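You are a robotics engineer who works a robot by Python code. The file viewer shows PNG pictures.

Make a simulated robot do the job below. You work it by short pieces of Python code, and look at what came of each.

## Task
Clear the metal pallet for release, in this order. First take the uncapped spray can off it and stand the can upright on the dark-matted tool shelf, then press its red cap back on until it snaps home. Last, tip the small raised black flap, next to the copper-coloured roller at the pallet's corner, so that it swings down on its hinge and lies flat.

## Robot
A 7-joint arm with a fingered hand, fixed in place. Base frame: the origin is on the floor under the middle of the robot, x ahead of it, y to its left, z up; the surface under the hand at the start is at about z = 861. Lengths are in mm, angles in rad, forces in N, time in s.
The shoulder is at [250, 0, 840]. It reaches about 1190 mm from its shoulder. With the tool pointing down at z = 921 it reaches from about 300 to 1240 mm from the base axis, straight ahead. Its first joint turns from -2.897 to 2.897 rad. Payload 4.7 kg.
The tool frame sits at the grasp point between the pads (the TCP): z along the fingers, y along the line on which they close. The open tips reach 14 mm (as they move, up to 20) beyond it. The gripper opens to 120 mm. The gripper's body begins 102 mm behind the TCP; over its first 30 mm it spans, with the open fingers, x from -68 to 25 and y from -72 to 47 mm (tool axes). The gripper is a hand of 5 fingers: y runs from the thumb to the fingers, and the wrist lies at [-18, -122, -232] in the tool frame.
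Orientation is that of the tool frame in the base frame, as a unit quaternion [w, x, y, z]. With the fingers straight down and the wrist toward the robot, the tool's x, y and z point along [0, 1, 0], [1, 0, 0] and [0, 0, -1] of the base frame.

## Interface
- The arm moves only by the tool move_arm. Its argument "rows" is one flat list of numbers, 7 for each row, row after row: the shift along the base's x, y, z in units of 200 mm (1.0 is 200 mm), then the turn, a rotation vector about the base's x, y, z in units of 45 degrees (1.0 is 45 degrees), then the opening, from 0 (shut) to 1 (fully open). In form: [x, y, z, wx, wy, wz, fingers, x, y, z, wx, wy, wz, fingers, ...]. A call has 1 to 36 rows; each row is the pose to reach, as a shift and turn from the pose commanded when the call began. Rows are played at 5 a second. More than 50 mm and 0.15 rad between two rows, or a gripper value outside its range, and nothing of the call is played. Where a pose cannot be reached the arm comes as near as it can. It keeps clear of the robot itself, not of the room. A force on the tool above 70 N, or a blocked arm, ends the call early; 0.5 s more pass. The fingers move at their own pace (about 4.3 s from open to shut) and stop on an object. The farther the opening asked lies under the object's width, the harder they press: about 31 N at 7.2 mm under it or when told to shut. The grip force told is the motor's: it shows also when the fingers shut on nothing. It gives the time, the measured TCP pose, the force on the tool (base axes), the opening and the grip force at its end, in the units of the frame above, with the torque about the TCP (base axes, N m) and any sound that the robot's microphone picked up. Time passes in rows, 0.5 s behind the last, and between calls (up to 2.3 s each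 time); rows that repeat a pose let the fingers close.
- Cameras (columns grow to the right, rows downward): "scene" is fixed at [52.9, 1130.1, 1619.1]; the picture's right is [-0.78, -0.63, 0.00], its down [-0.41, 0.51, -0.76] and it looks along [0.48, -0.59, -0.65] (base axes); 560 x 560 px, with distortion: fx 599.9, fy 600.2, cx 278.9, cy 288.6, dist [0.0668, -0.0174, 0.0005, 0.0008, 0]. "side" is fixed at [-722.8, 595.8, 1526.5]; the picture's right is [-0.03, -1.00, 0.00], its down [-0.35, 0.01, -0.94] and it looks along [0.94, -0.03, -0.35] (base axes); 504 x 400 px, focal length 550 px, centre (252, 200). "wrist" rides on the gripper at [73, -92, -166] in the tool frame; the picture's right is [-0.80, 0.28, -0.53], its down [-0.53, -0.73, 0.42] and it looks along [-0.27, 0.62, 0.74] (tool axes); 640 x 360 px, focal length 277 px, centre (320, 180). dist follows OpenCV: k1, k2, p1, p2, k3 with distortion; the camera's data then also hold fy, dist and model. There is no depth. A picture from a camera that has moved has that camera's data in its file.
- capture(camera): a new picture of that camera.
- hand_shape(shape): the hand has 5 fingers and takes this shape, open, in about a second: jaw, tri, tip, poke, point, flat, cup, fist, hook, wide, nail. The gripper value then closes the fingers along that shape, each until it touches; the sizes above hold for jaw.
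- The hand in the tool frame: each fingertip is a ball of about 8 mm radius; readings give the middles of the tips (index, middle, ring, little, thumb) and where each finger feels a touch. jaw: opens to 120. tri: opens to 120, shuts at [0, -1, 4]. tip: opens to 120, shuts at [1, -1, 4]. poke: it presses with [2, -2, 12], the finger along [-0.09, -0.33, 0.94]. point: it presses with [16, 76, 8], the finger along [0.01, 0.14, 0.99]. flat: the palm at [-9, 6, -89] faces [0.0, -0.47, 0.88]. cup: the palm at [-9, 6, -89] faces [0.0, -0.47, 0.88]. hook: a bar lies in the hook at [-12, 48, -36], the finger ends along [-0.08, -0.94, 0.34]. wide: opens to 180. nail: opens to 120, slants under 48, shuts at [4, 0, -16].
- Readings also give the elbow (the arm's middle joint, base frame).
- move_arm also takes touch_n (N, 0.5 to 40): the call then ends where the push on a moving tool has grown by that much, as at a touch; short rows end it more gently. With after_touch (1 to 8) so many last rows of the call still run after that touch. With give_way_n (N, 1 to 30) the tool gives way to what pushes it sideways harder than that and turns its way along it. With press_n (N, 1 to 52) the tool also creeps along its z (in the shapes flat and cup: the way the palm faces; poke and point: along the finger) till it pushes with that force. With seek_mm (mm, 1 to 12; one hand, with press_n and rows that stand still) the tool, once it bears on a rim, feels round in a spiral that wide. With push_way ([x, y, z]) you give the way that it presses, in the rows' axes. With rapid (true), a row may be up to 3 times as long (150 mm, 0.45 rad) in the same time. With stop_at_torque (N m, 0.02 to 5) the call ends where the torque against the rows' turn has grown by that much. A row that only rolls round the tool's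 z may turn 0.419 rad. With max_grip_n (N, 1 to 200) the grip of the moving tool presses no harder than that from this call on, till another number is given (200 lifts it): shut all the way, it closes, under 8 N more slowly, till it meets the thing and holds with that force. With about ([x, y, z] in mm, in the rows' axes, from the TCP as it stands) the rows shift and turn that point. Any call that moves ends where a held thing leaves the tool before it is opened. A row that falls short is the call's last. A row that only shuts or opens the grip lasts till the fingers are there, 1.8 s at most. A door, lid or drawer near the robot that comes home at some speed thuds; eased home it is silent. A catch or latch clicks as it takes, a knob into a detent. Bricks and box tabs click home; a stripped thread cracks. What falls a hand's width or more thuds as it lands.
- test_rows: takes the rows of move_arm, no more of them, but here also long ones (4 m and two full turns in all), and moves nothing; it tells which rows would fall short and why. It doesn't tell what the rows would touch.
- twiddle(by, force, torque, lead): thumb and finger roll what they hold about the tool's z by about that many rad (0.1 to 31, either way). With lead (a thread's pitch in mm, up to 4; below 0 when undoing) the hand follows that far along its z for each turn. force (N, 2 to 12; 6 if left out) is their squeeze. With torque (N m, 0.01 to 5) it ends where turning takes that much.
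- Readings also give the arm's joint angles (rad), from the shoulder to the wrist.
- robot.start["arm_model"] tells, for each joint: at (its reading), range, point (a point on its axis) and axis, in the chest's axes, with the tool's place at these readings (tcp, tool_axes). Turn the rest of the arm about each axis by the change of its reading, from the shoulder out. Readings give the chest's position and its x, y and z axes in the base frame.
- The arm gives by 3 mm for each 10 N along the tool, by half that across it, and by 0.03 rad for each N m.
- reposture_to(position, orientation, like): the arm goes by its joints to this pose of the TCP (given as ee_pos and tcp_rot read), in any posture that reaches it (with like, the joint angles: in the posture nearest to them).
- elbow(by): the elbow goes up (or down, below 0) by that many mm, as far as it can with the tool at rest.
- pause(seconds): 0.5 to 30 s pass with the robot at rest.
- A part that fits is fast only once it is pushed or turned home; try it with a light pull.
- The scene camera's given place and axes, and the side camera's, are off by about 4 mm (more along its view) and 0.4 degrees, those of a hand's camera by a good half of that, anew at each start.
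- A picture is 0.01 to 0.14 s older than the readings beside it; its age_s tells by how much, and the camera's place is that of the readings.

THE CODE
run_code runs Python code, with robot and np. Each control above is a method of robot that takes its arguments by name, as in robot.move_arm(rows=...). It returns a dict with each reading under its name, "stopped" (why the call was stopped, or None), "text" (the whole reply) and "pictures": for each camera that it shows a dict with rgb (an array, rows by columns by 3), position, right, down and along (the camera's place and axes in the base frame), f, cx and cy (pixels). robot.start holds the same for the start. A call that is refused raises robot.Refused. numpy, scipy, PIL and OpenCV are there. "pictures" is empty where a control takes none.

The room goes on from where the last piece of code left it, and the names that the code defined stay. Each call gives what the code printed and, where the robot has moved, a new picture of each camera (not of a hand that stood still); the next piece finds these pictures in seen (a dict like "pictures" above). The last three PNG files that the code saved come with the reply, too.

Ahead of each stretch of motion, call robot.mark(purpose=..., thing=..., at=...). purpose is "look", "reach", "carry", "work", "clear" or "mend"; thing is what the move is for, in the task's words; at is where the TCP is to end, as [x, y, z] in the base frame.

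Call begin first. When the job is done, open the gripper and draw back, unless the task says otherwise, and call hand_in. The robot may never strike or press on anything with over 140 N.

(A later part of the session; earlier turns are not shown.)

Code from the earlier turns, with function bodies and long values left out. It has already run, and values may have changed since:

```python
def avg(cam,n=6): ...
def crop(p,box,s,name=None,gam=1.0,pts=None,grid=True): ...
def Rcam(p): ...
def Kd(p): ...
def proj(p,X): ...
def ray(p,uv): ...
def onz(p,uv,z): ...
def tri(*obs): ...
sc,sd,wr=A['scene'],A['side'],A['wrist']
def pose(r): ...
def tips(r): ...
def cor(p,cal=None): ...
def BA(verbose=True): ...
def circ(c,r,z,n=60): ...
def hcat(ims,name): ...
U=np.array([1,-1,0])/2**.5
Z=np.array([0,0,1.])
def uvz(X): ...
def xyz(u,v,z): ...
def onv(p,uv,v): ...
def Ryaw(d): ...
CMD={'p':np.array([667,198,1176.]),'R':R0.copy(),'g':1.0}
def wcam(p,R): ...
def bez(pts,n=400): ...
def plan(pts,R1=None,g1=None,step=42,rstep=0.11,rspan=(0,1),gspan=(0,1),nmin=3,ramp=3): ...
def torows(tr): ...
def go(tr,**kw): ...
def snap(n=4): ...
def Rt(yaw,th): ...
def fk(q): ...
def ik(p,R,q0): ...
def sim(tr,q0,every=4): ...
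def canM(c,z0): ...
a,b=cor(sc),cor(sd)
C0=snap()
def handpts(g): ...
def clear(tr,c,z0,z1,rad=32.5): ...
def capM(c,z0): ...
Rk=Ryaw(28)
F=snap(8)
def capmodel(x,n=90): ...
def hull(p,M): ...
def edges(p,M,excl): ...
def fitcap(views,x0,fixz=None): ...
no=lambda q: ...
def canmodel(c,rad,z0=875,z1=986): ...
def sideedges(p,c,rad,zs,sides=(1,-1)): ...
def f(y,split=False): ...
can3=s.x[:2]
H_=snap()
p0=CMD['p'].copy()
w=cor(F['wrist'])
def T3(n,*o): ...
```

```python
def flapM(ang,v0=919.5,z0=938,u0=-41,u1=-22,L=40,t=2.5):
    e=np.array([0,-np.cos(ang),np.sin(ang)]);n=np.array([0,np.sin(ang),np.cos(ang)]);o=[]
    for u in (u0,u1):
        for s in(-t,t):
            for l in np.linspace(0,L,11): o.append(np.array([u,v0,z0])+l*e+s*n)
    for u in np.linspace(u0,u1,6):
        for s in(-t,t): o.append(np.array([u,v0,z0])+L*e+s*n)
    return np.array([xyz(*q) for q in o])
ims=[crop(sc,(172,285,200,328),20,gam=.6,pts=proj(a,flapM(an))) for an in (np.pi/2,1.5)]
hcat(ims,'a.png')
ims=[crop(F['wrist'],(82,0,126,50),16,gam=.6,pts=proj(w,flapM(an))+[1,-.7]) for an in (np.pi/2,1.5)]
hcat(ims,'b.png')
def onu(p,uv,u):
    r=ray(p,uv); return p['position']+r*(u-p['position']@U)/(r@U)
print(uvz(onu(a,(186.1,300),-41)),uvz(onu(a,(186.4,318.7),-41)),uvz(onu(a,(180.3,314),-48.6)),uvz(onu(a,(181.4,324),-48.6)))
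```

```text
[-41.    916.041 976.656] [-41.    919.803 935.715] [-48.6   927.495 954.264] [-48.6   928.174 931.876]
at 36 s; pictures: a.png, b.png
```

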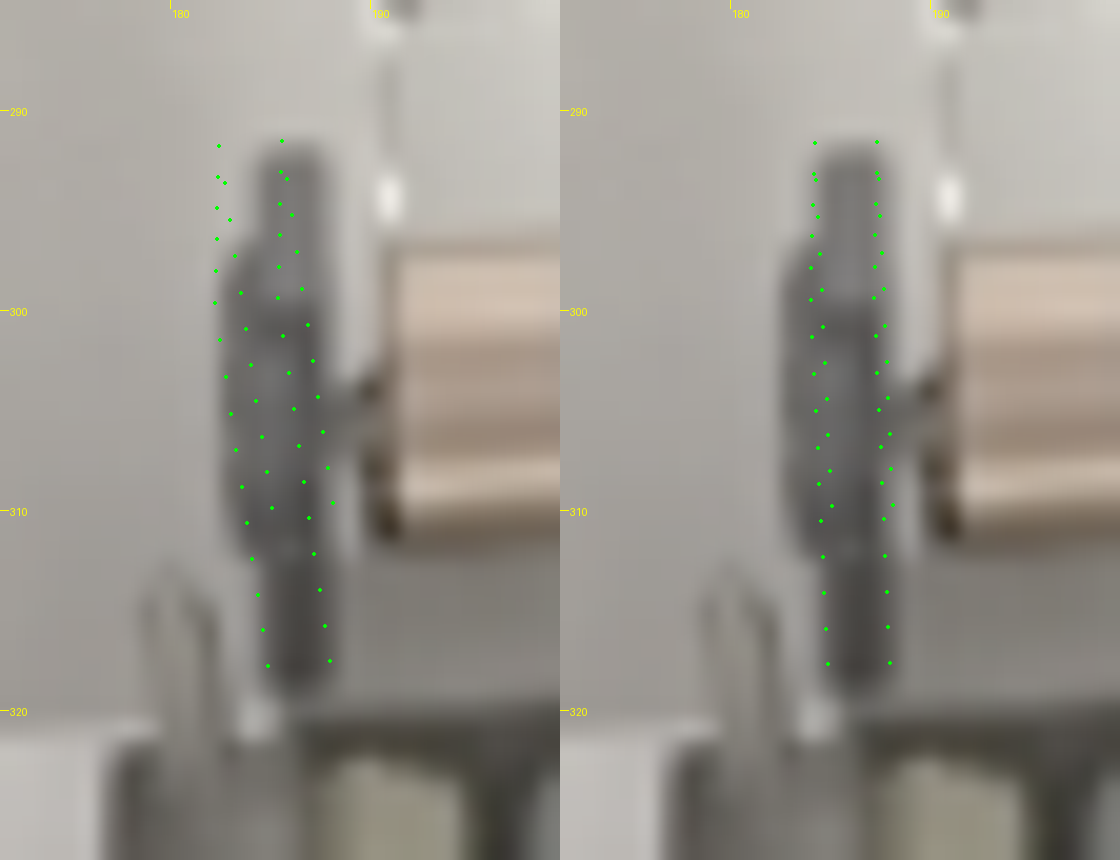

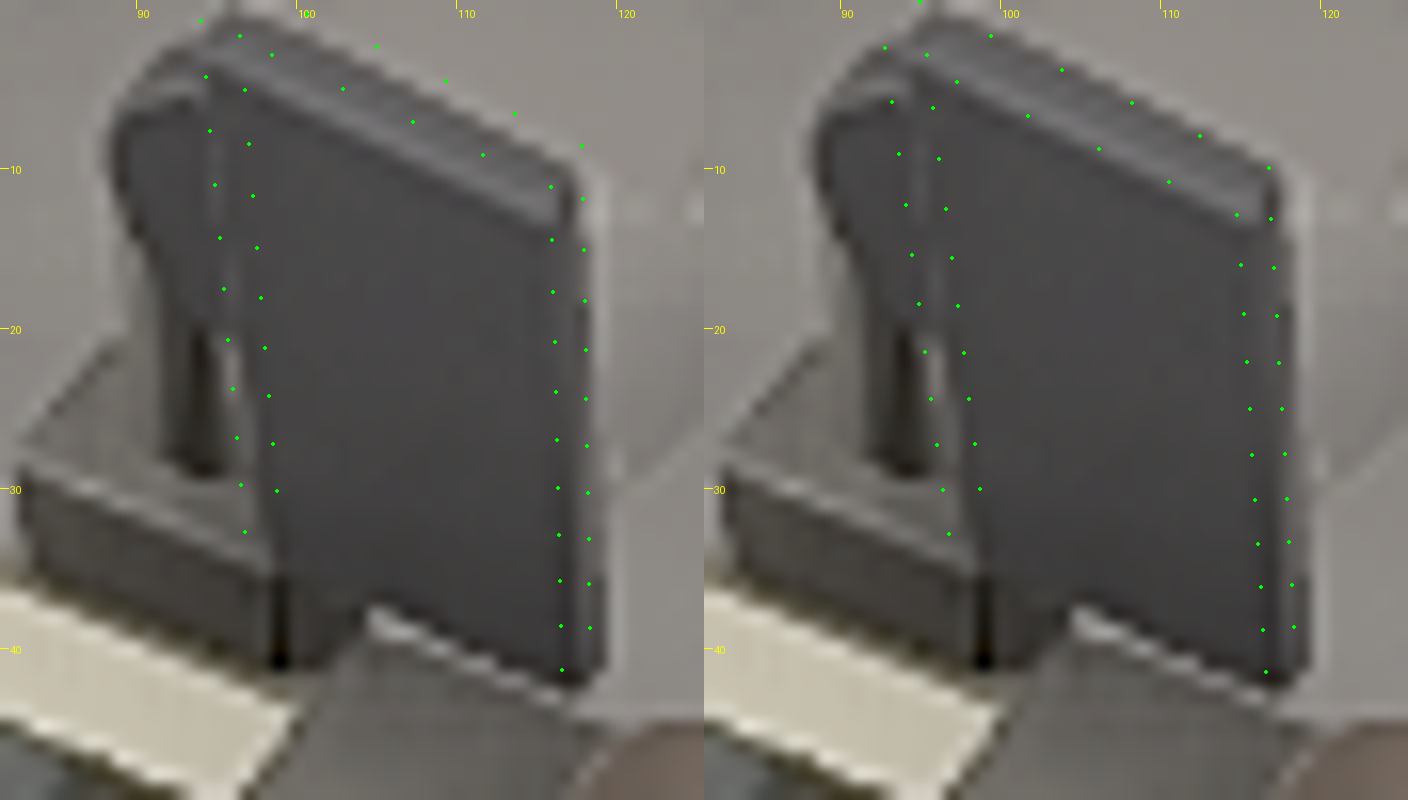

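```python
print('fixture edge',uvz(onz(a,(75,230),1200)),uvz(onz(a,(118,62),1220)))
p0=CMD['p'].copy()
robot.mark(purpose='carry',thing='spray can',at=[612.5,361.5,1021.5])
r=go([(p0-Z*z,Rk,0.38) for z in (2.5,5,6.5)])
CMD['p']=pose(r)[0]+[1,-1,-1]; p0=CMD['p'].copy()
if r['contact_force'][2]>-2.3:
    robot.mark(purpose='clear',thing='red cap',at=(p0+Z*55).tolist())
    r=go([(p0,Rk,0.75)])
    Rf=Ryaw(45); ballT=np.array([2.7,0.6,4.5])
    hov=xyz(-29,934,1015)-Rf@ballT
    tr=plan([p0+Z*55,p0+[3,45,72],hov+[-5,-70,40],hov],Rf,step=26,rspan=(.2,.9),ramp=4)
    print(len(tr),clear(tr,can3,860,1036))
    t=robot.test_rows(rows=torows(tr+[(hov-Z*70,Rf,.75)]))['text'];print(t)
    if t.startswith('every') and clear(tr,can3,860,1036).min()>5:
        robot.mark(purpose='reach',thing='black flap',at=(hov-Z*45).tolist())
        r=go(tr)
        r=robot.hand_shape(shape='poke'); print(r['text'])
```

```text
fixture edge [-152.826 1021.997 1200.   ] [ 324.684 1013.023 1220.   ]
t: 36.7
ee_pos: [610.2, 362.5, 1021.8]
tcp_rot: [-0.001, 0.516, 0.857, 0.004]
contact_force: [-1.5, 0.8, 1.6]
wrist_torque: [0.01, -0.05, -0.01]
opening: 51.8
grasp_force: 26.2
shape: jaw
fingertips: [[7.8, 37.9, 4.7], [-12.8, 38.1, 5.3], [-32.6, 29.1, 0.3], [-50.5, 31.5, -15.3], [0.6, -36.8, 2.7]]
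touch: [[6.2, 32.2, 5.0], [-11.7, 32.3, 5.0], [-27.8, 22.9, 0.0], -, [-0.9, -31.0, 3.7]]
joint angles: [-0.834, -0.309, 0.271, 1.855, -0.309, 0.726, 0.517]
elbow: [222.2, -30.2, 1315.5]
joints allow a turn about the tool's z of: [2.443, -2.967]
chest position: [249.9, -0.2, 838.7]
chest axes: [[1.0, 0.0, 0.0], [0.0, 1.0, -0.0001], [0.0, 0.0001, 1.0]]
t: 38.4
ee_pos: [611.4, 362.5, 1020.5]
tcp_rot: [-0.002, 0.515, 0.857, 0.002]
contact_force: [0.0, -0.5, 0.9]
mean force: [-0.2, 0.66, 0.72]
wrist_torque: [0.02, 0.01, 0.0]
opening: 88.6
grasp_force: 0.0
shape: jaw
fingertips: [[6.7, 53.7, 4.2], [-12.8, 54.4, 4.3], [-32.3, 54.2, -0.1], [-50.4, 54.6, -16.1], [0.4, -54.7, 2.7]]
joint angles: [-0.833, -0.309, 0.271, 1.855, -0.307, 0.728, 0.517]
elbow: [221.1, -28.8, 1318.3]
joints allow a turn about the tool's z of: [2.443, -2.967]
chest position: [250.0, -0.2, 838.7]
chest axes: [[1.0, 0.0, -0.0001], [0.0, 1.0, -0.0001], [0.0001, 0.0001, 1.0]]
19 [  7.   8.  11.  27.  41.  44.  49.  59.  73.  90. 110. 130. 151. 172. 194. 213. 227. 235. 238.]
every row is in reach
fingertips at the last pose, as now bent (base frame): [[676.0, 722.0, 945.0], [690.0, 708.0, 945.0], [704.0, 694.0, 949.0], [718.0, 682.0, 965.0], [604.0, 640.0, 946.0]]
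t: 42.7
ee_pos: [641.0, 680.7, 1020.1]
tcp_rot: [-0.002, 0.385, 0.923, -0.001]
contact_force: [-0.5, 0.4, -0.5]
wrist_torque: [0.02, 0.02, -0.01]
opening: 89.7
grasp_force: 0.0
shape: jaw
fingertips: [[7.2, 54.5, 5.0], [-12.8, 54.4, 4.3], [-32.3, 54.2, -0.1], [-50.4, 54.6, -16.1], [0.4, -54.7, 2.7]]
joint angles: [-1.07, 0.314, 0.18, 1.206, -0.23, 0.833, 0.391]
elbow: [359.6, 196.8, 1268.1]
joints allow a turn about the tool's z of: [1.571, -1.92]
chest position: [250.0, -0.2, 838.7]
chest axes: [[1.0, 0.0, -0.0001], [0.0, 1.0, -0.0002], [0.0001, 0.0002, 1.0]]
t: 44.3
ee_pos: [641.4, 680.6, 1020.2]
tcp_rot: [-0.002, 0.385, 0.923, -0.001]
contact_force: [-0.5, -0.5, 0.3]
wrist_torque: [0.0, -0.03, 0.01]
opening: 0.0
grasp_force: 0.0
shape: poke
fingertips: [[3.2, 4.9, 4.7], [-11.1, -3.0, -48.8], [-30.6, -8.5, -59.0], [-44.5, -9.7, -64.9], [14.1, 1.7, -46.7]]
joint angles: [-1.07, 0.314, 0.18, 1.208, -0.23, 0.831, 0.393]
elbow: [359.8, 197.0, 1266.2]
chest position: [250.0, -0.1, 838.7]
chest axes: [[1.0, 0.0, -0.0001], [0.0, 1.0, -0.0002], [0.0001, 0.0002, 1.0]]
at 44 s; pictures: scene, wrist, side
```

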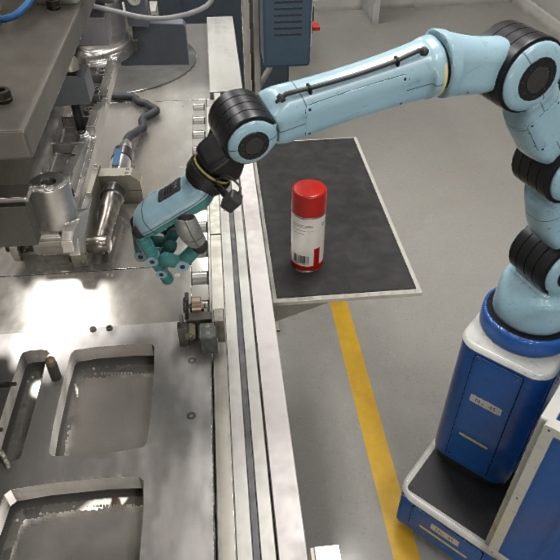

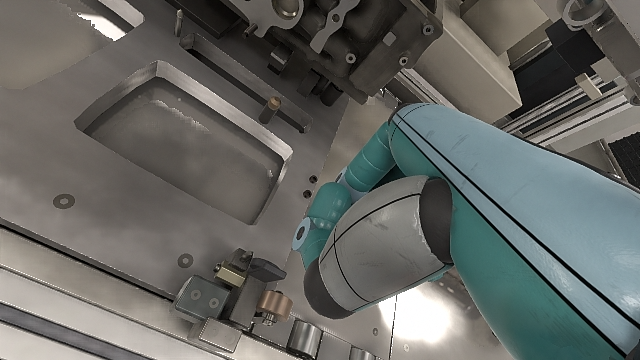

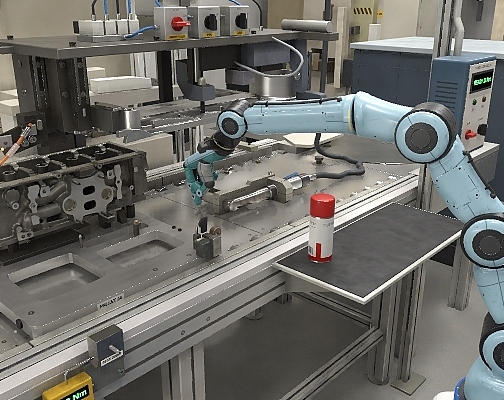

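```python
J=snap(8); rJ=r; CMD['g']=0.0
print('tip',uvz(tips(r)[0]))
wj=cor(J['wrist'])
hcat([crop(J['wrist'],(200,235,310,335),8,gam=.55),crop(J['wrist'],(220,235,310,335),8,gam=.55,pts=proj(wj,flapM(1.5)))],'a.png')
hcat([crop(J['scene'],(140,230,235,355),8,gam=.7,pts=proj(a,tips(r))),crop(J['side'],(175,160,235,265),10,gam=.7,pts=proj(b,tips(r)))],'b.png')
hcat([crop(J['scene'],(280,170,340,280),9),crop(J['side'],(300,185,345,270),12)],'c.png')
```

```text
tip [ -30.908  939.695 1015.493]
at 44 s; pictures: a.png, b.png, c.png
```

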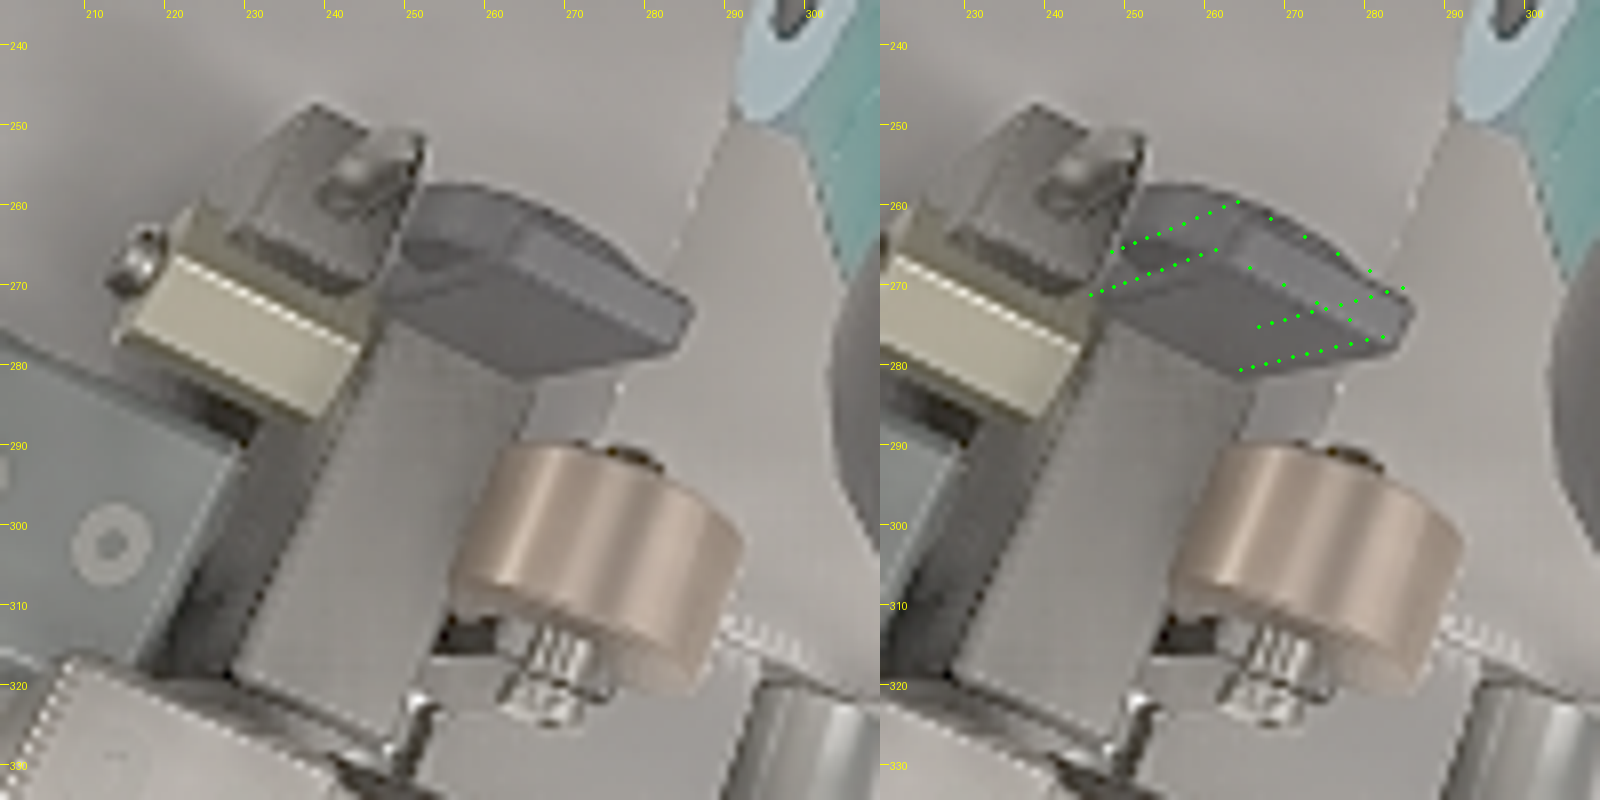

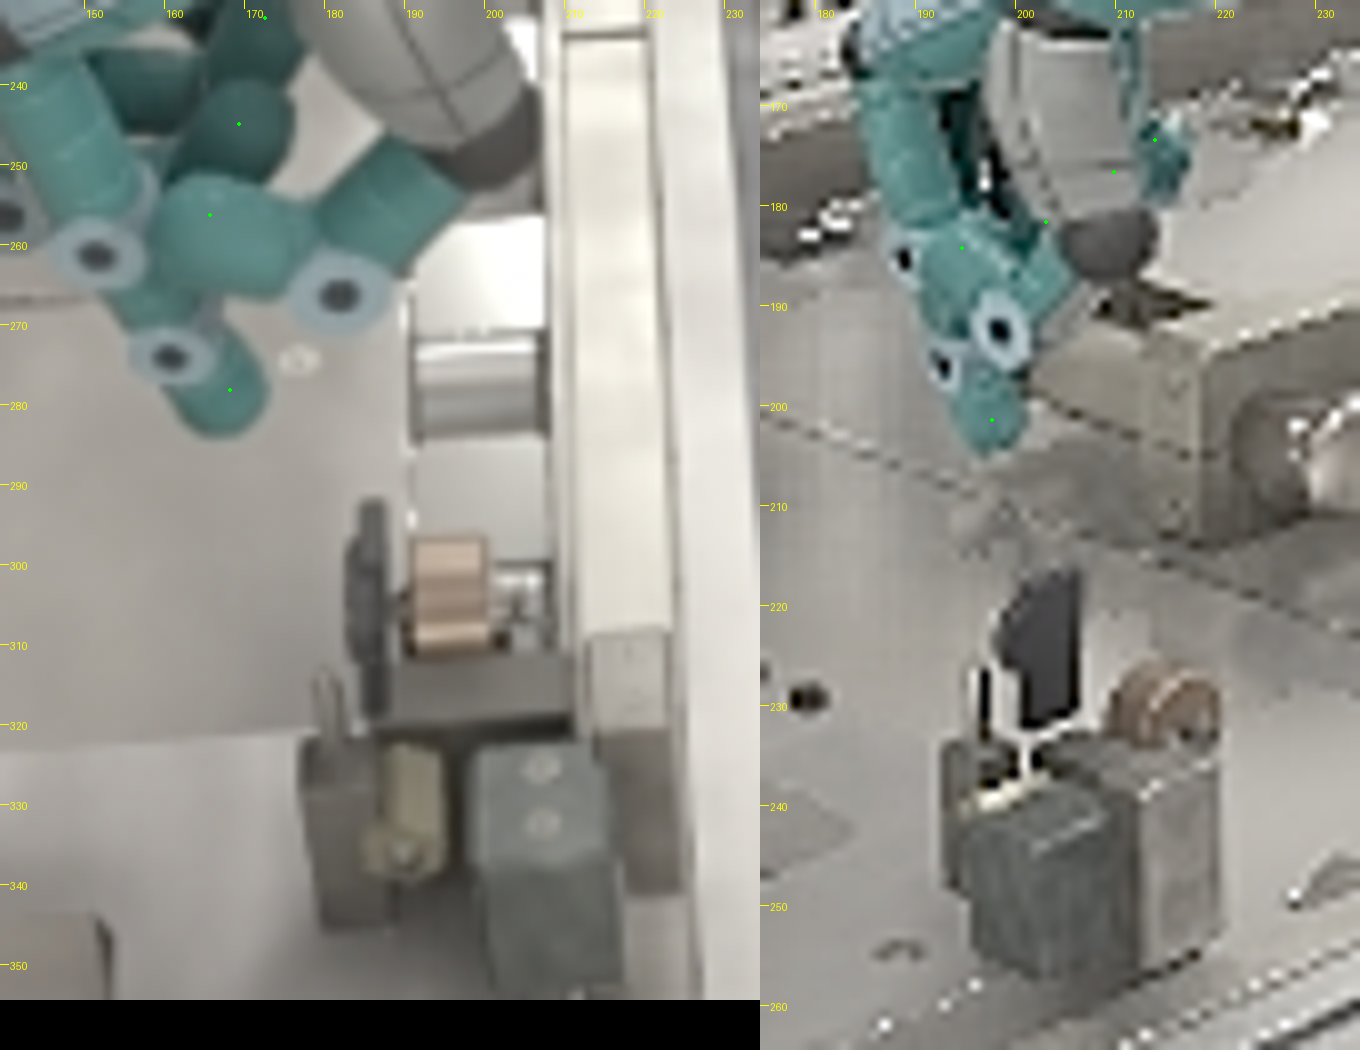

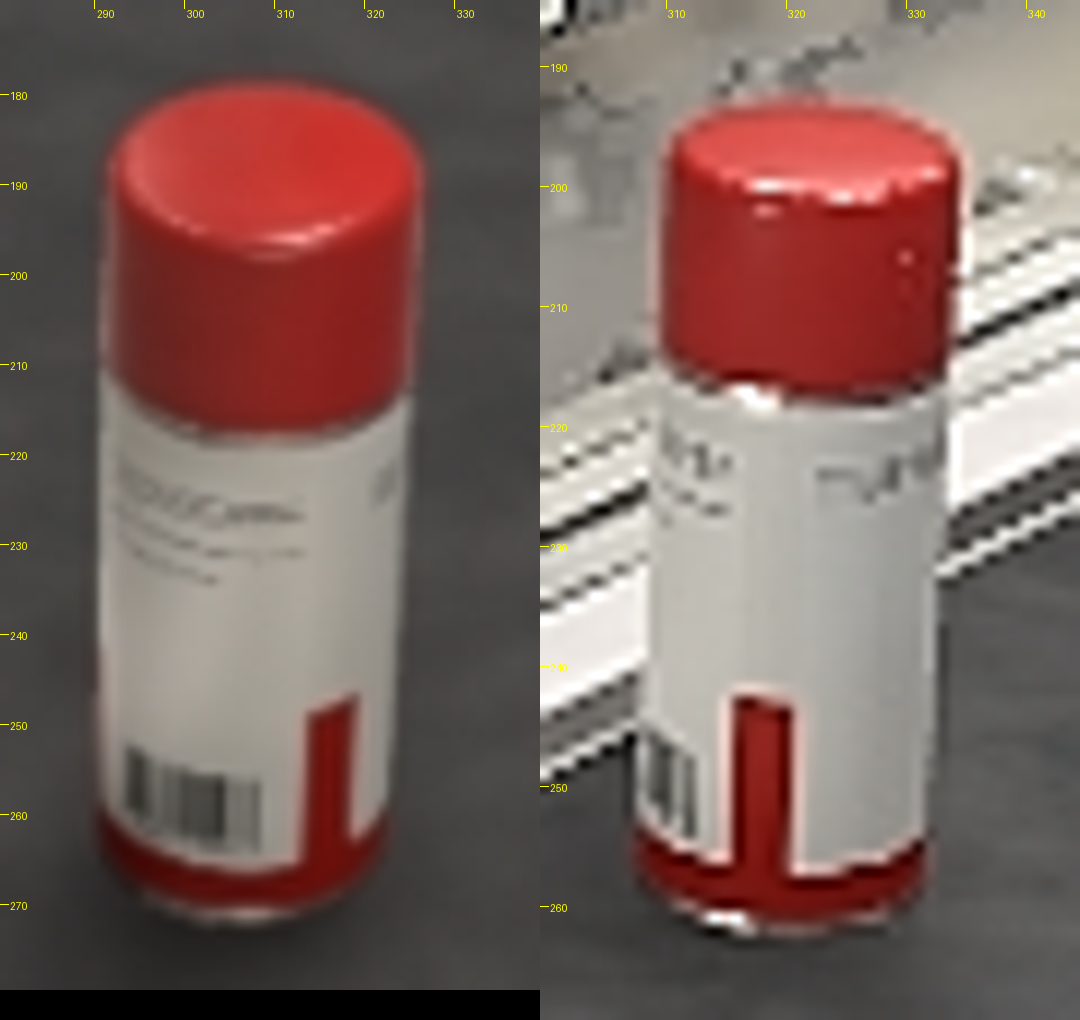

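```python
CMD['g']=1.0
ball0=xyz(-31,940.5,1015.5); off=CMD['p']-ball0
def arc(an,l=29,s=14,u=-33): return xyz(u,919.5-l*np.cos(an)+s*np.sin(an),936+l*np.sin(an)+s*np.cos(an))+off
st=xyz(-33,937,967)+off
robot.mark(purpose='reach',thing='black flap',at=st.tolist())
r=go(plan([xyz(-33,941,975)+off,st],step=14,ramp=2))
print(uvz(tips(r)[0]))
if not r['stopped'] and np.linalg.norm(r['contact_force'])<3 and np.linalg.norm(uvz(tips(r)[0])-[-33,937,967])<5:
    robot.mark(purpose='work',thing='black flap',at=arc(0).tolist())
    r=go([(arc(an),Rf,1.0) for an in np.linspace(1.5,0,13)],touch_n=5)
    print(uvz(tips(r)[0]))
K=snap(6)
hcat([crop(K['scene'],(160,260,240,355),8,gam=.7),crop(K['side'],(180,190,240,265),10,gam=.7)],'a.png')
crop(K['wrist'],(220,180,340,310),7,'b.png',gam=.6)
```

```text
t: 46.0
ee_pos: [639.6, 678.6, 969.9]
tcp_rot: [-0.003, 0.384, 0.923, 0.0]
contact_force: [-0.3, 0.2, -0.3]
wrist_torque: [0.0, -0.01, -0.02]
opening: 0.0
grasp_force: 0.1
shape: poke
fingertips: [[2.9, 1.3, 3.6], [-9.8, -4.4, -56.0], [-29.8, -9.6, -66.6], [-44.2, -9.9, -73.8], [7.5, -3.8, -49.3]]
joint angles: [-1.07, 0.291, 0.234, 1.281, -0.257, 0.728, 0.429]
elbow: [361.7, 199.4, 1264.1]
joints allow a turn about the tool's z of: [1.745, -2.094]
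chest position: [250.0, -0.1, 838.7]
chest axes: [[1.0, 0.0, -0.0001], [0.0, 1.0, -0.0002], [0.0001, 0.0002, 1.0]]
[-30.493 933.409 966.313]
t: 49.2
ee_pos: [605.6, 646.2, 954.4]
tcp_rot: [-0.002, 0.385, 0.923, 0.0]
contact_force: [0.5, -0.9, 2.5]
wrist_torque: [0.0, 0.0, -0.02]
opening: 0.0
grasp_force: 0.1
shape: poke
fingertips: [[2.2, 3.8, 4.6], [-9.8, -4.4, -56.0], [-29.8, -9.6, -66.6], [-44.2, -9.9, -73.8], [7.5, -3.8, -49.3]]
touch: [[5.0, 8.0, 13.5], -, -, -, -]
joint angles: [-1.094, 0.176, 0.286, 1.417, -0.302, 0.661, 0.497]
elbow: [337.9, 170.9, 1279.2]
joints allow a turn about the tool's z of: [1.92, -2.443]
chest position: [250.0, -0.2, 838.7]
chest axes: [[1.0, 0.0, -0.0001], [0.0, 1.0, -0.0001], [0.0001, 0.0001, 1.0]]
heard: thud
[-30.907 888.96  949.802]
at 49 s; pictures: scene, wrist, side, a.png, b.png
```

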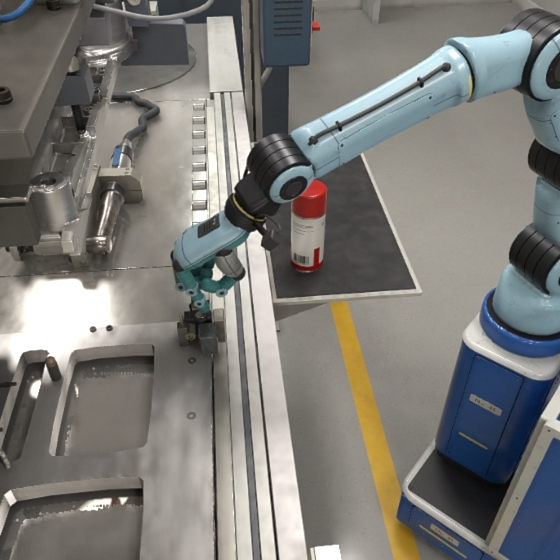

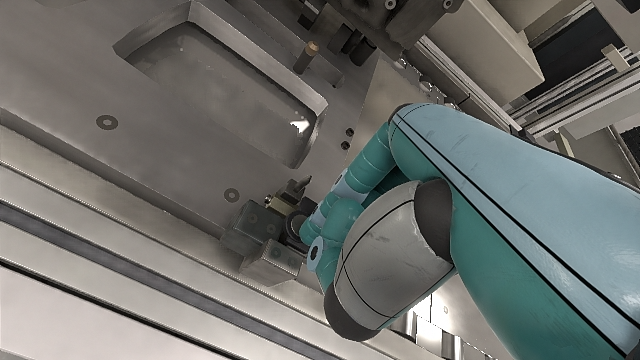

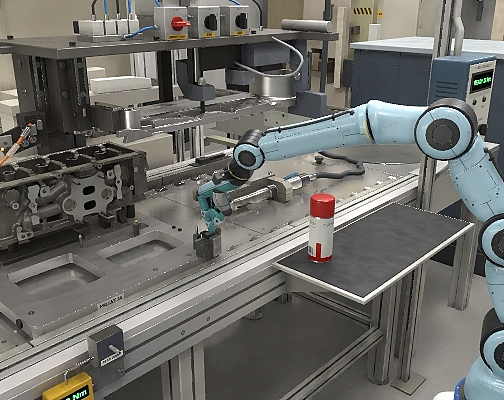

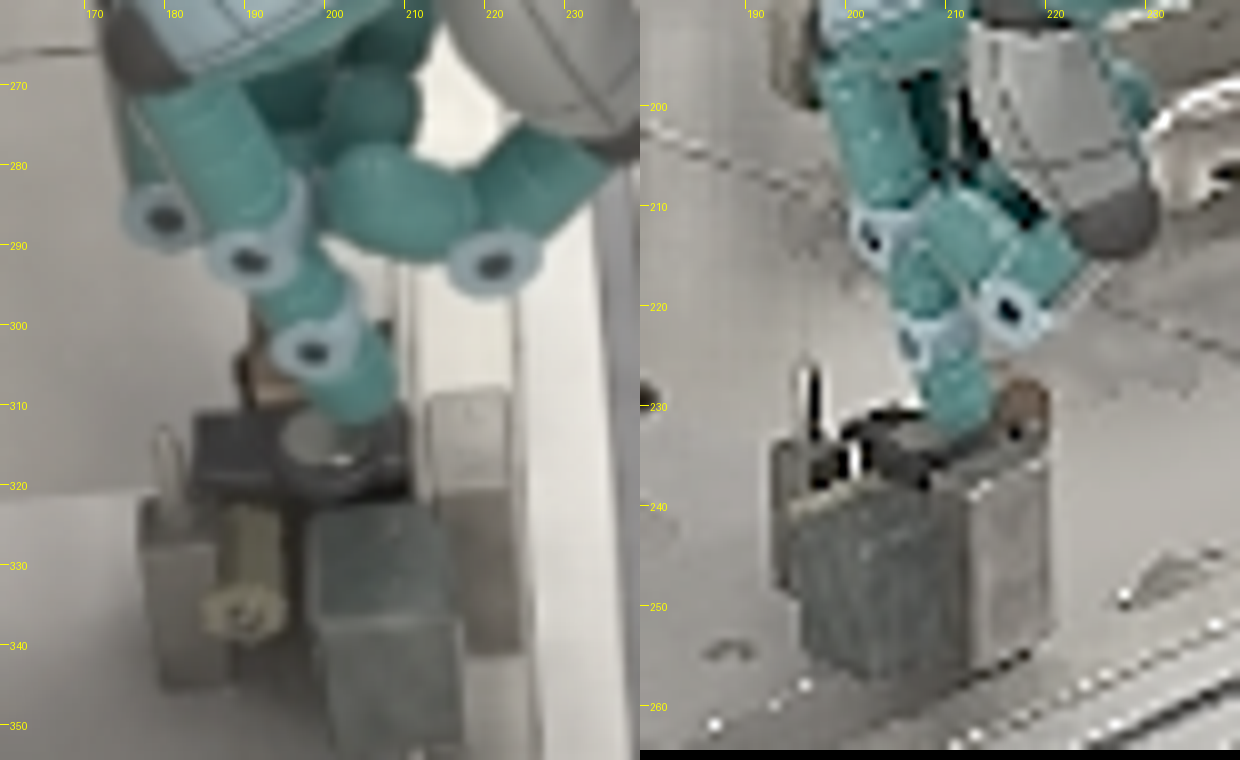

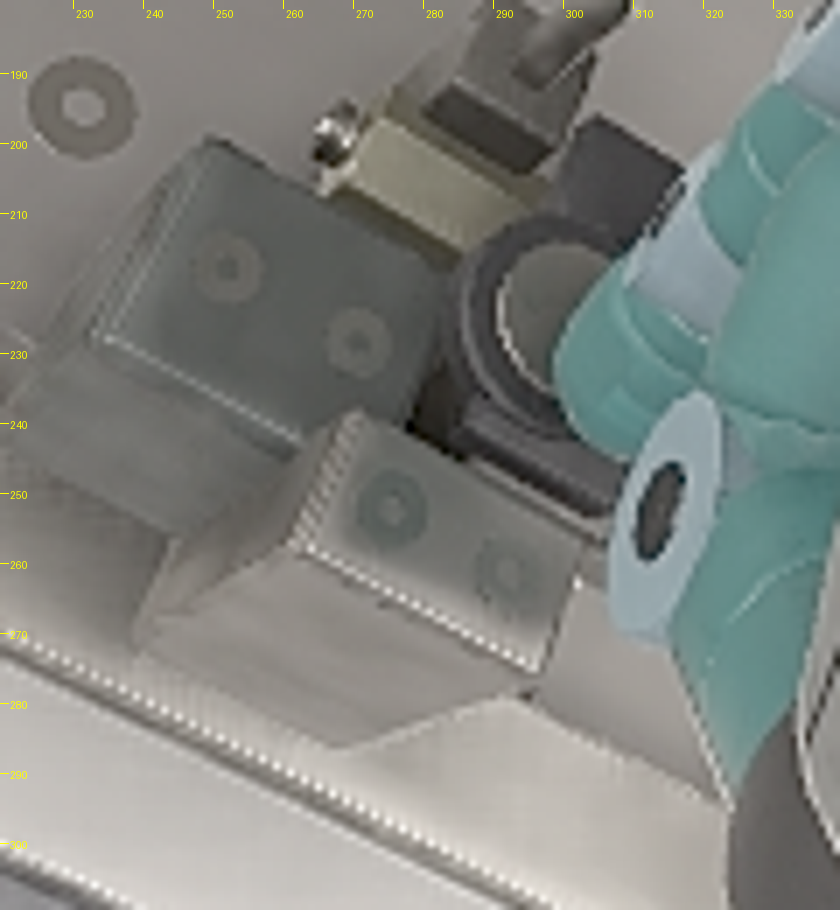

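```python
p0=CMD['p'].copy(); end=xyz(-20,800,1100)
robot.mark(purpose='clear',thing='black flap',at=end.tolist())
r=go(plan([p0+Z*85,end],step=28))
r=robot.hand_shape(shape='jaw'); print(r['text'])
L_=snap(6); wl=cor(L_['wrist'])
FM=flapM(0,v0=921,z0=936,L=42)
hcat([crop(L_['scene'],(170,285,230,355),11,gam=.7),crop(L_['side'],(185,215,230,265),16,gam=.7)],'a.png')
c=proj(wl,xyz(-31,900,936))[0].astype(int); bx=(c[0]-45,c[1]-45,c[0]+45,c[1]+45)
hcat([crop(L_['wrist'],bx,8,gam=.6),crop(L_['scene'],(175,300,220,330),18,gam=.6,pts=proj(a,FM))],'b.png')
```

```text
t: 51.7
ee_pos: [552.4, 580.9, 1100.2]
tcp_rot: [-0.002, 0.385, 0.923, 0.0]
contact_force: [-0.3, -0.2, 0.1]
wrist_torque: [-0.02, -0.01, -0.01]
opening: 0.0
grasp_force: 0.0
shape: poke
fingertips: [[3.2, 0.9, 4.2], [-9.8, -4.4, -56.0], [-29.8, -9.6, -66.6], [-44.2, -9.9, -73.8], [7.5, -3.8, -49.3]]
joint angles: [-1.127, 0.024, 0.187, 1.415, -0.257, 0.916, 0.442]
elbow: [290.8, 88.1, 1310.8]
joints allow a turn about the tool's z of: [1.571, -2.269]
chest position: [250.0, -0.2, 838.7]
chest axes: [[1.0, 0.0, -0.0001], [0.0, 1.0, -0.0001], [0.0001, 0.0001, 1.0]]
t: 52.6
ee_pos: [552.5, 581.1, 1099.9]
tcp_rot: [-0.003, 0.384, 0.923, 0.0]
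contact_force: [0.2, 0.4, -0.1]
wrist_torque: [0.03, -0.02, 0.0]
opening: 109.1
grasp_force: 0.1
shape: jaw
fingertips: [[6.6, 66.3, 3.8], [-13.0, 58.8, 4.6], [-33.2, 57.5, 2.2], [-52.6, 53.6, -16.2], [0.4, -66.1, 2.8]]
joint angles: [-1.126, 0.026, 0.187, 1.414, -0.255, 0.918, 0.44]
elbow: [291.0, 88.4, 1312.2]
chest position: [250.0, -0.2, 838.7]
chest axes: [[1.0, 0.0, -0.0001], [0.0, 1.0, -0.0001], [0.0001, 0.0001, 1.0]]
at 53 s; pictures: scene, wrist, side, a.png, b.png
```

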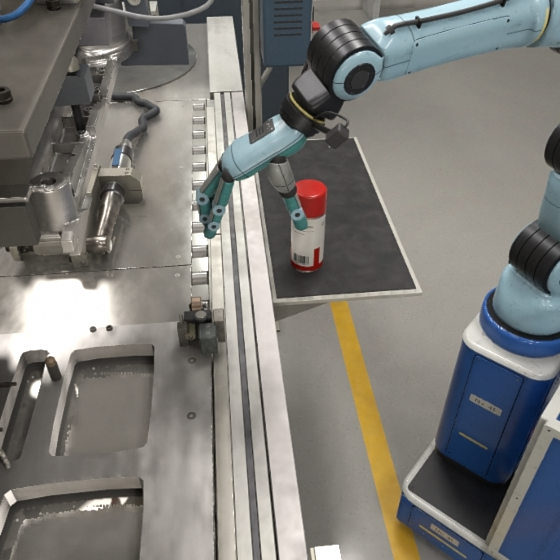

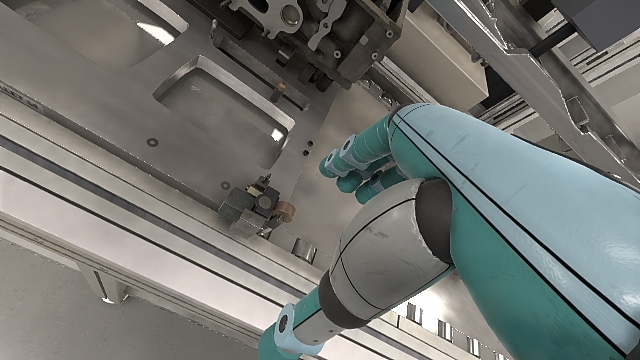

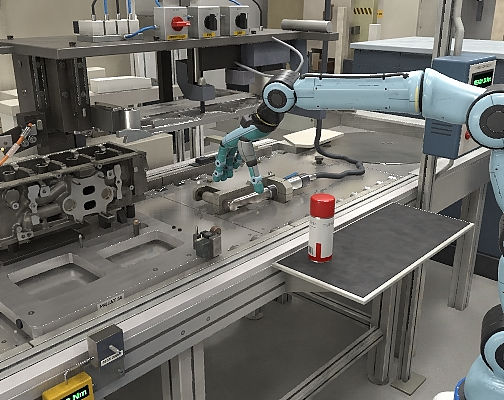

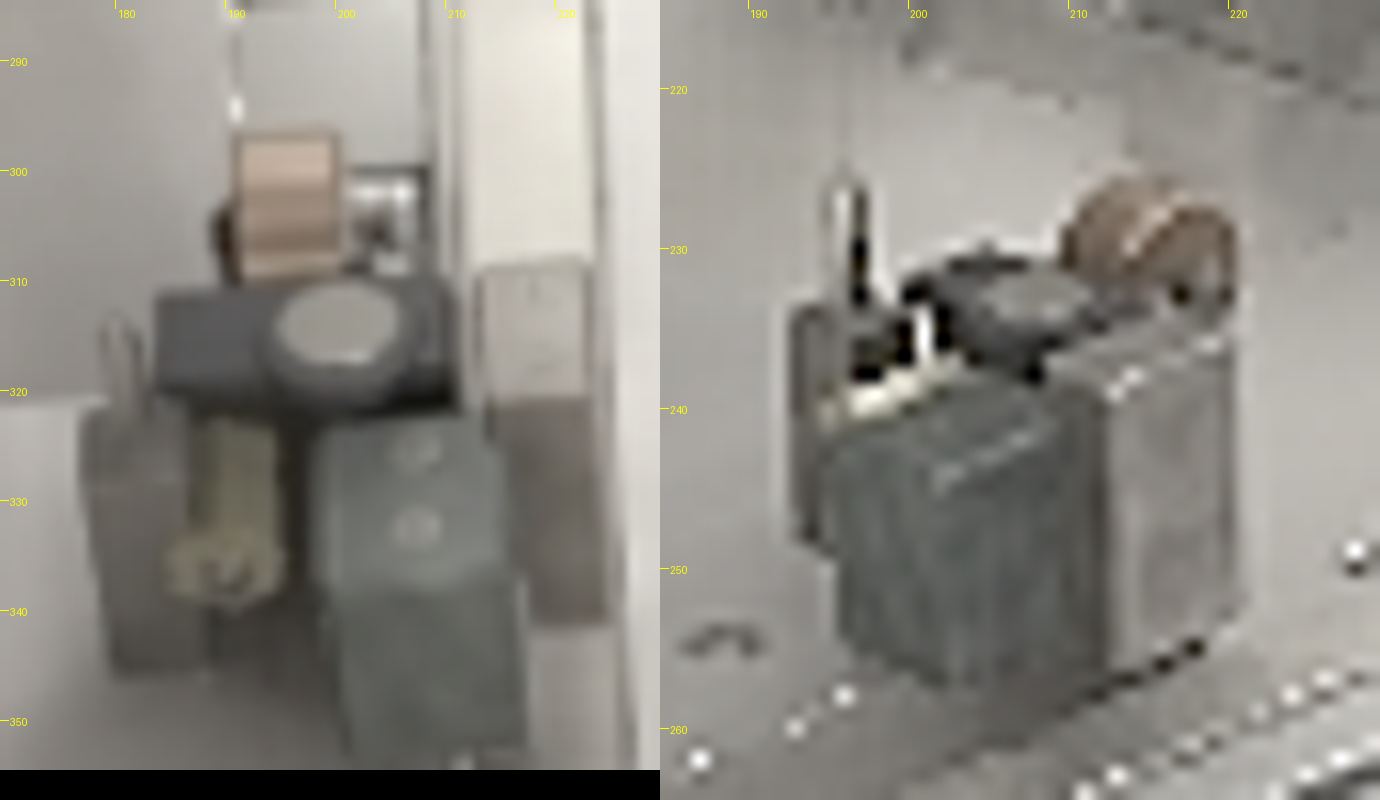

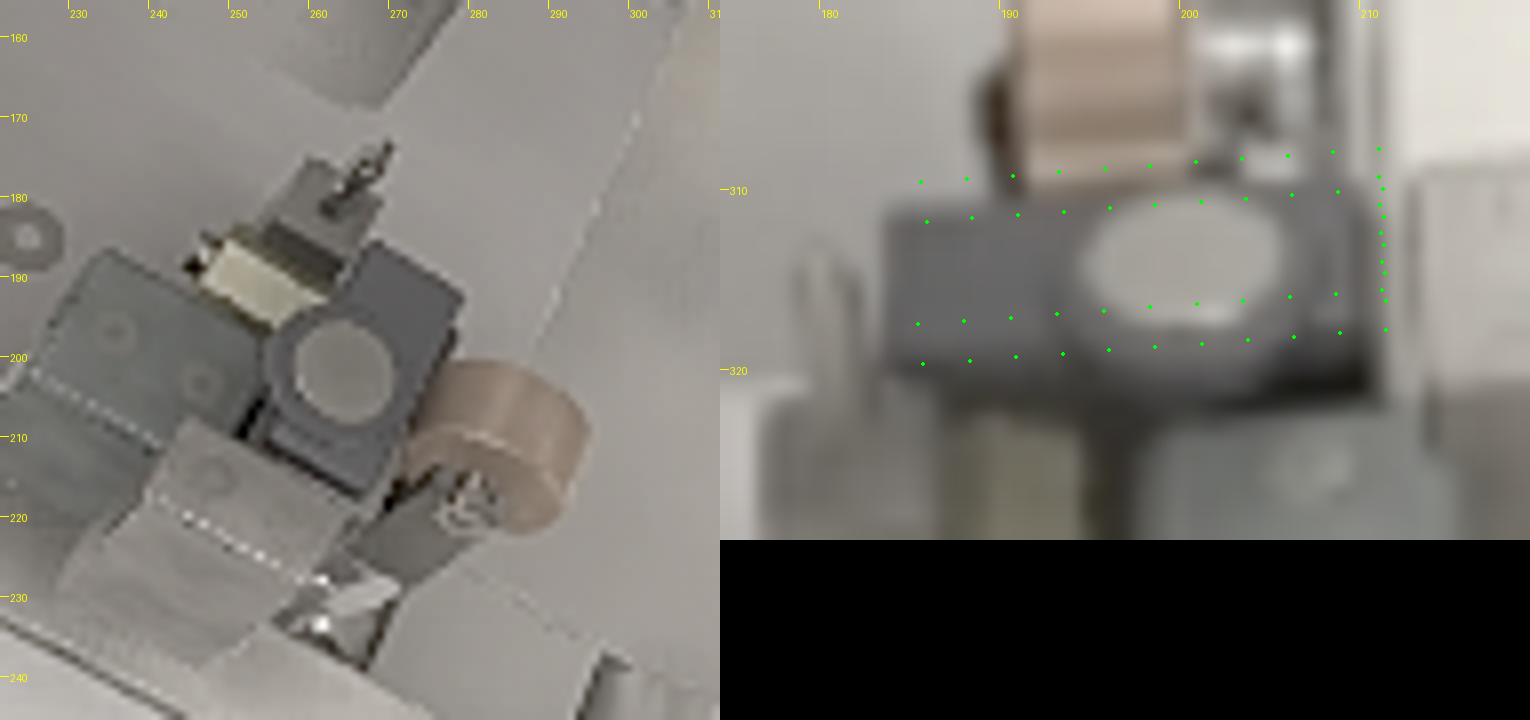

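Request:
hand_in()

```text
Handed in.
```

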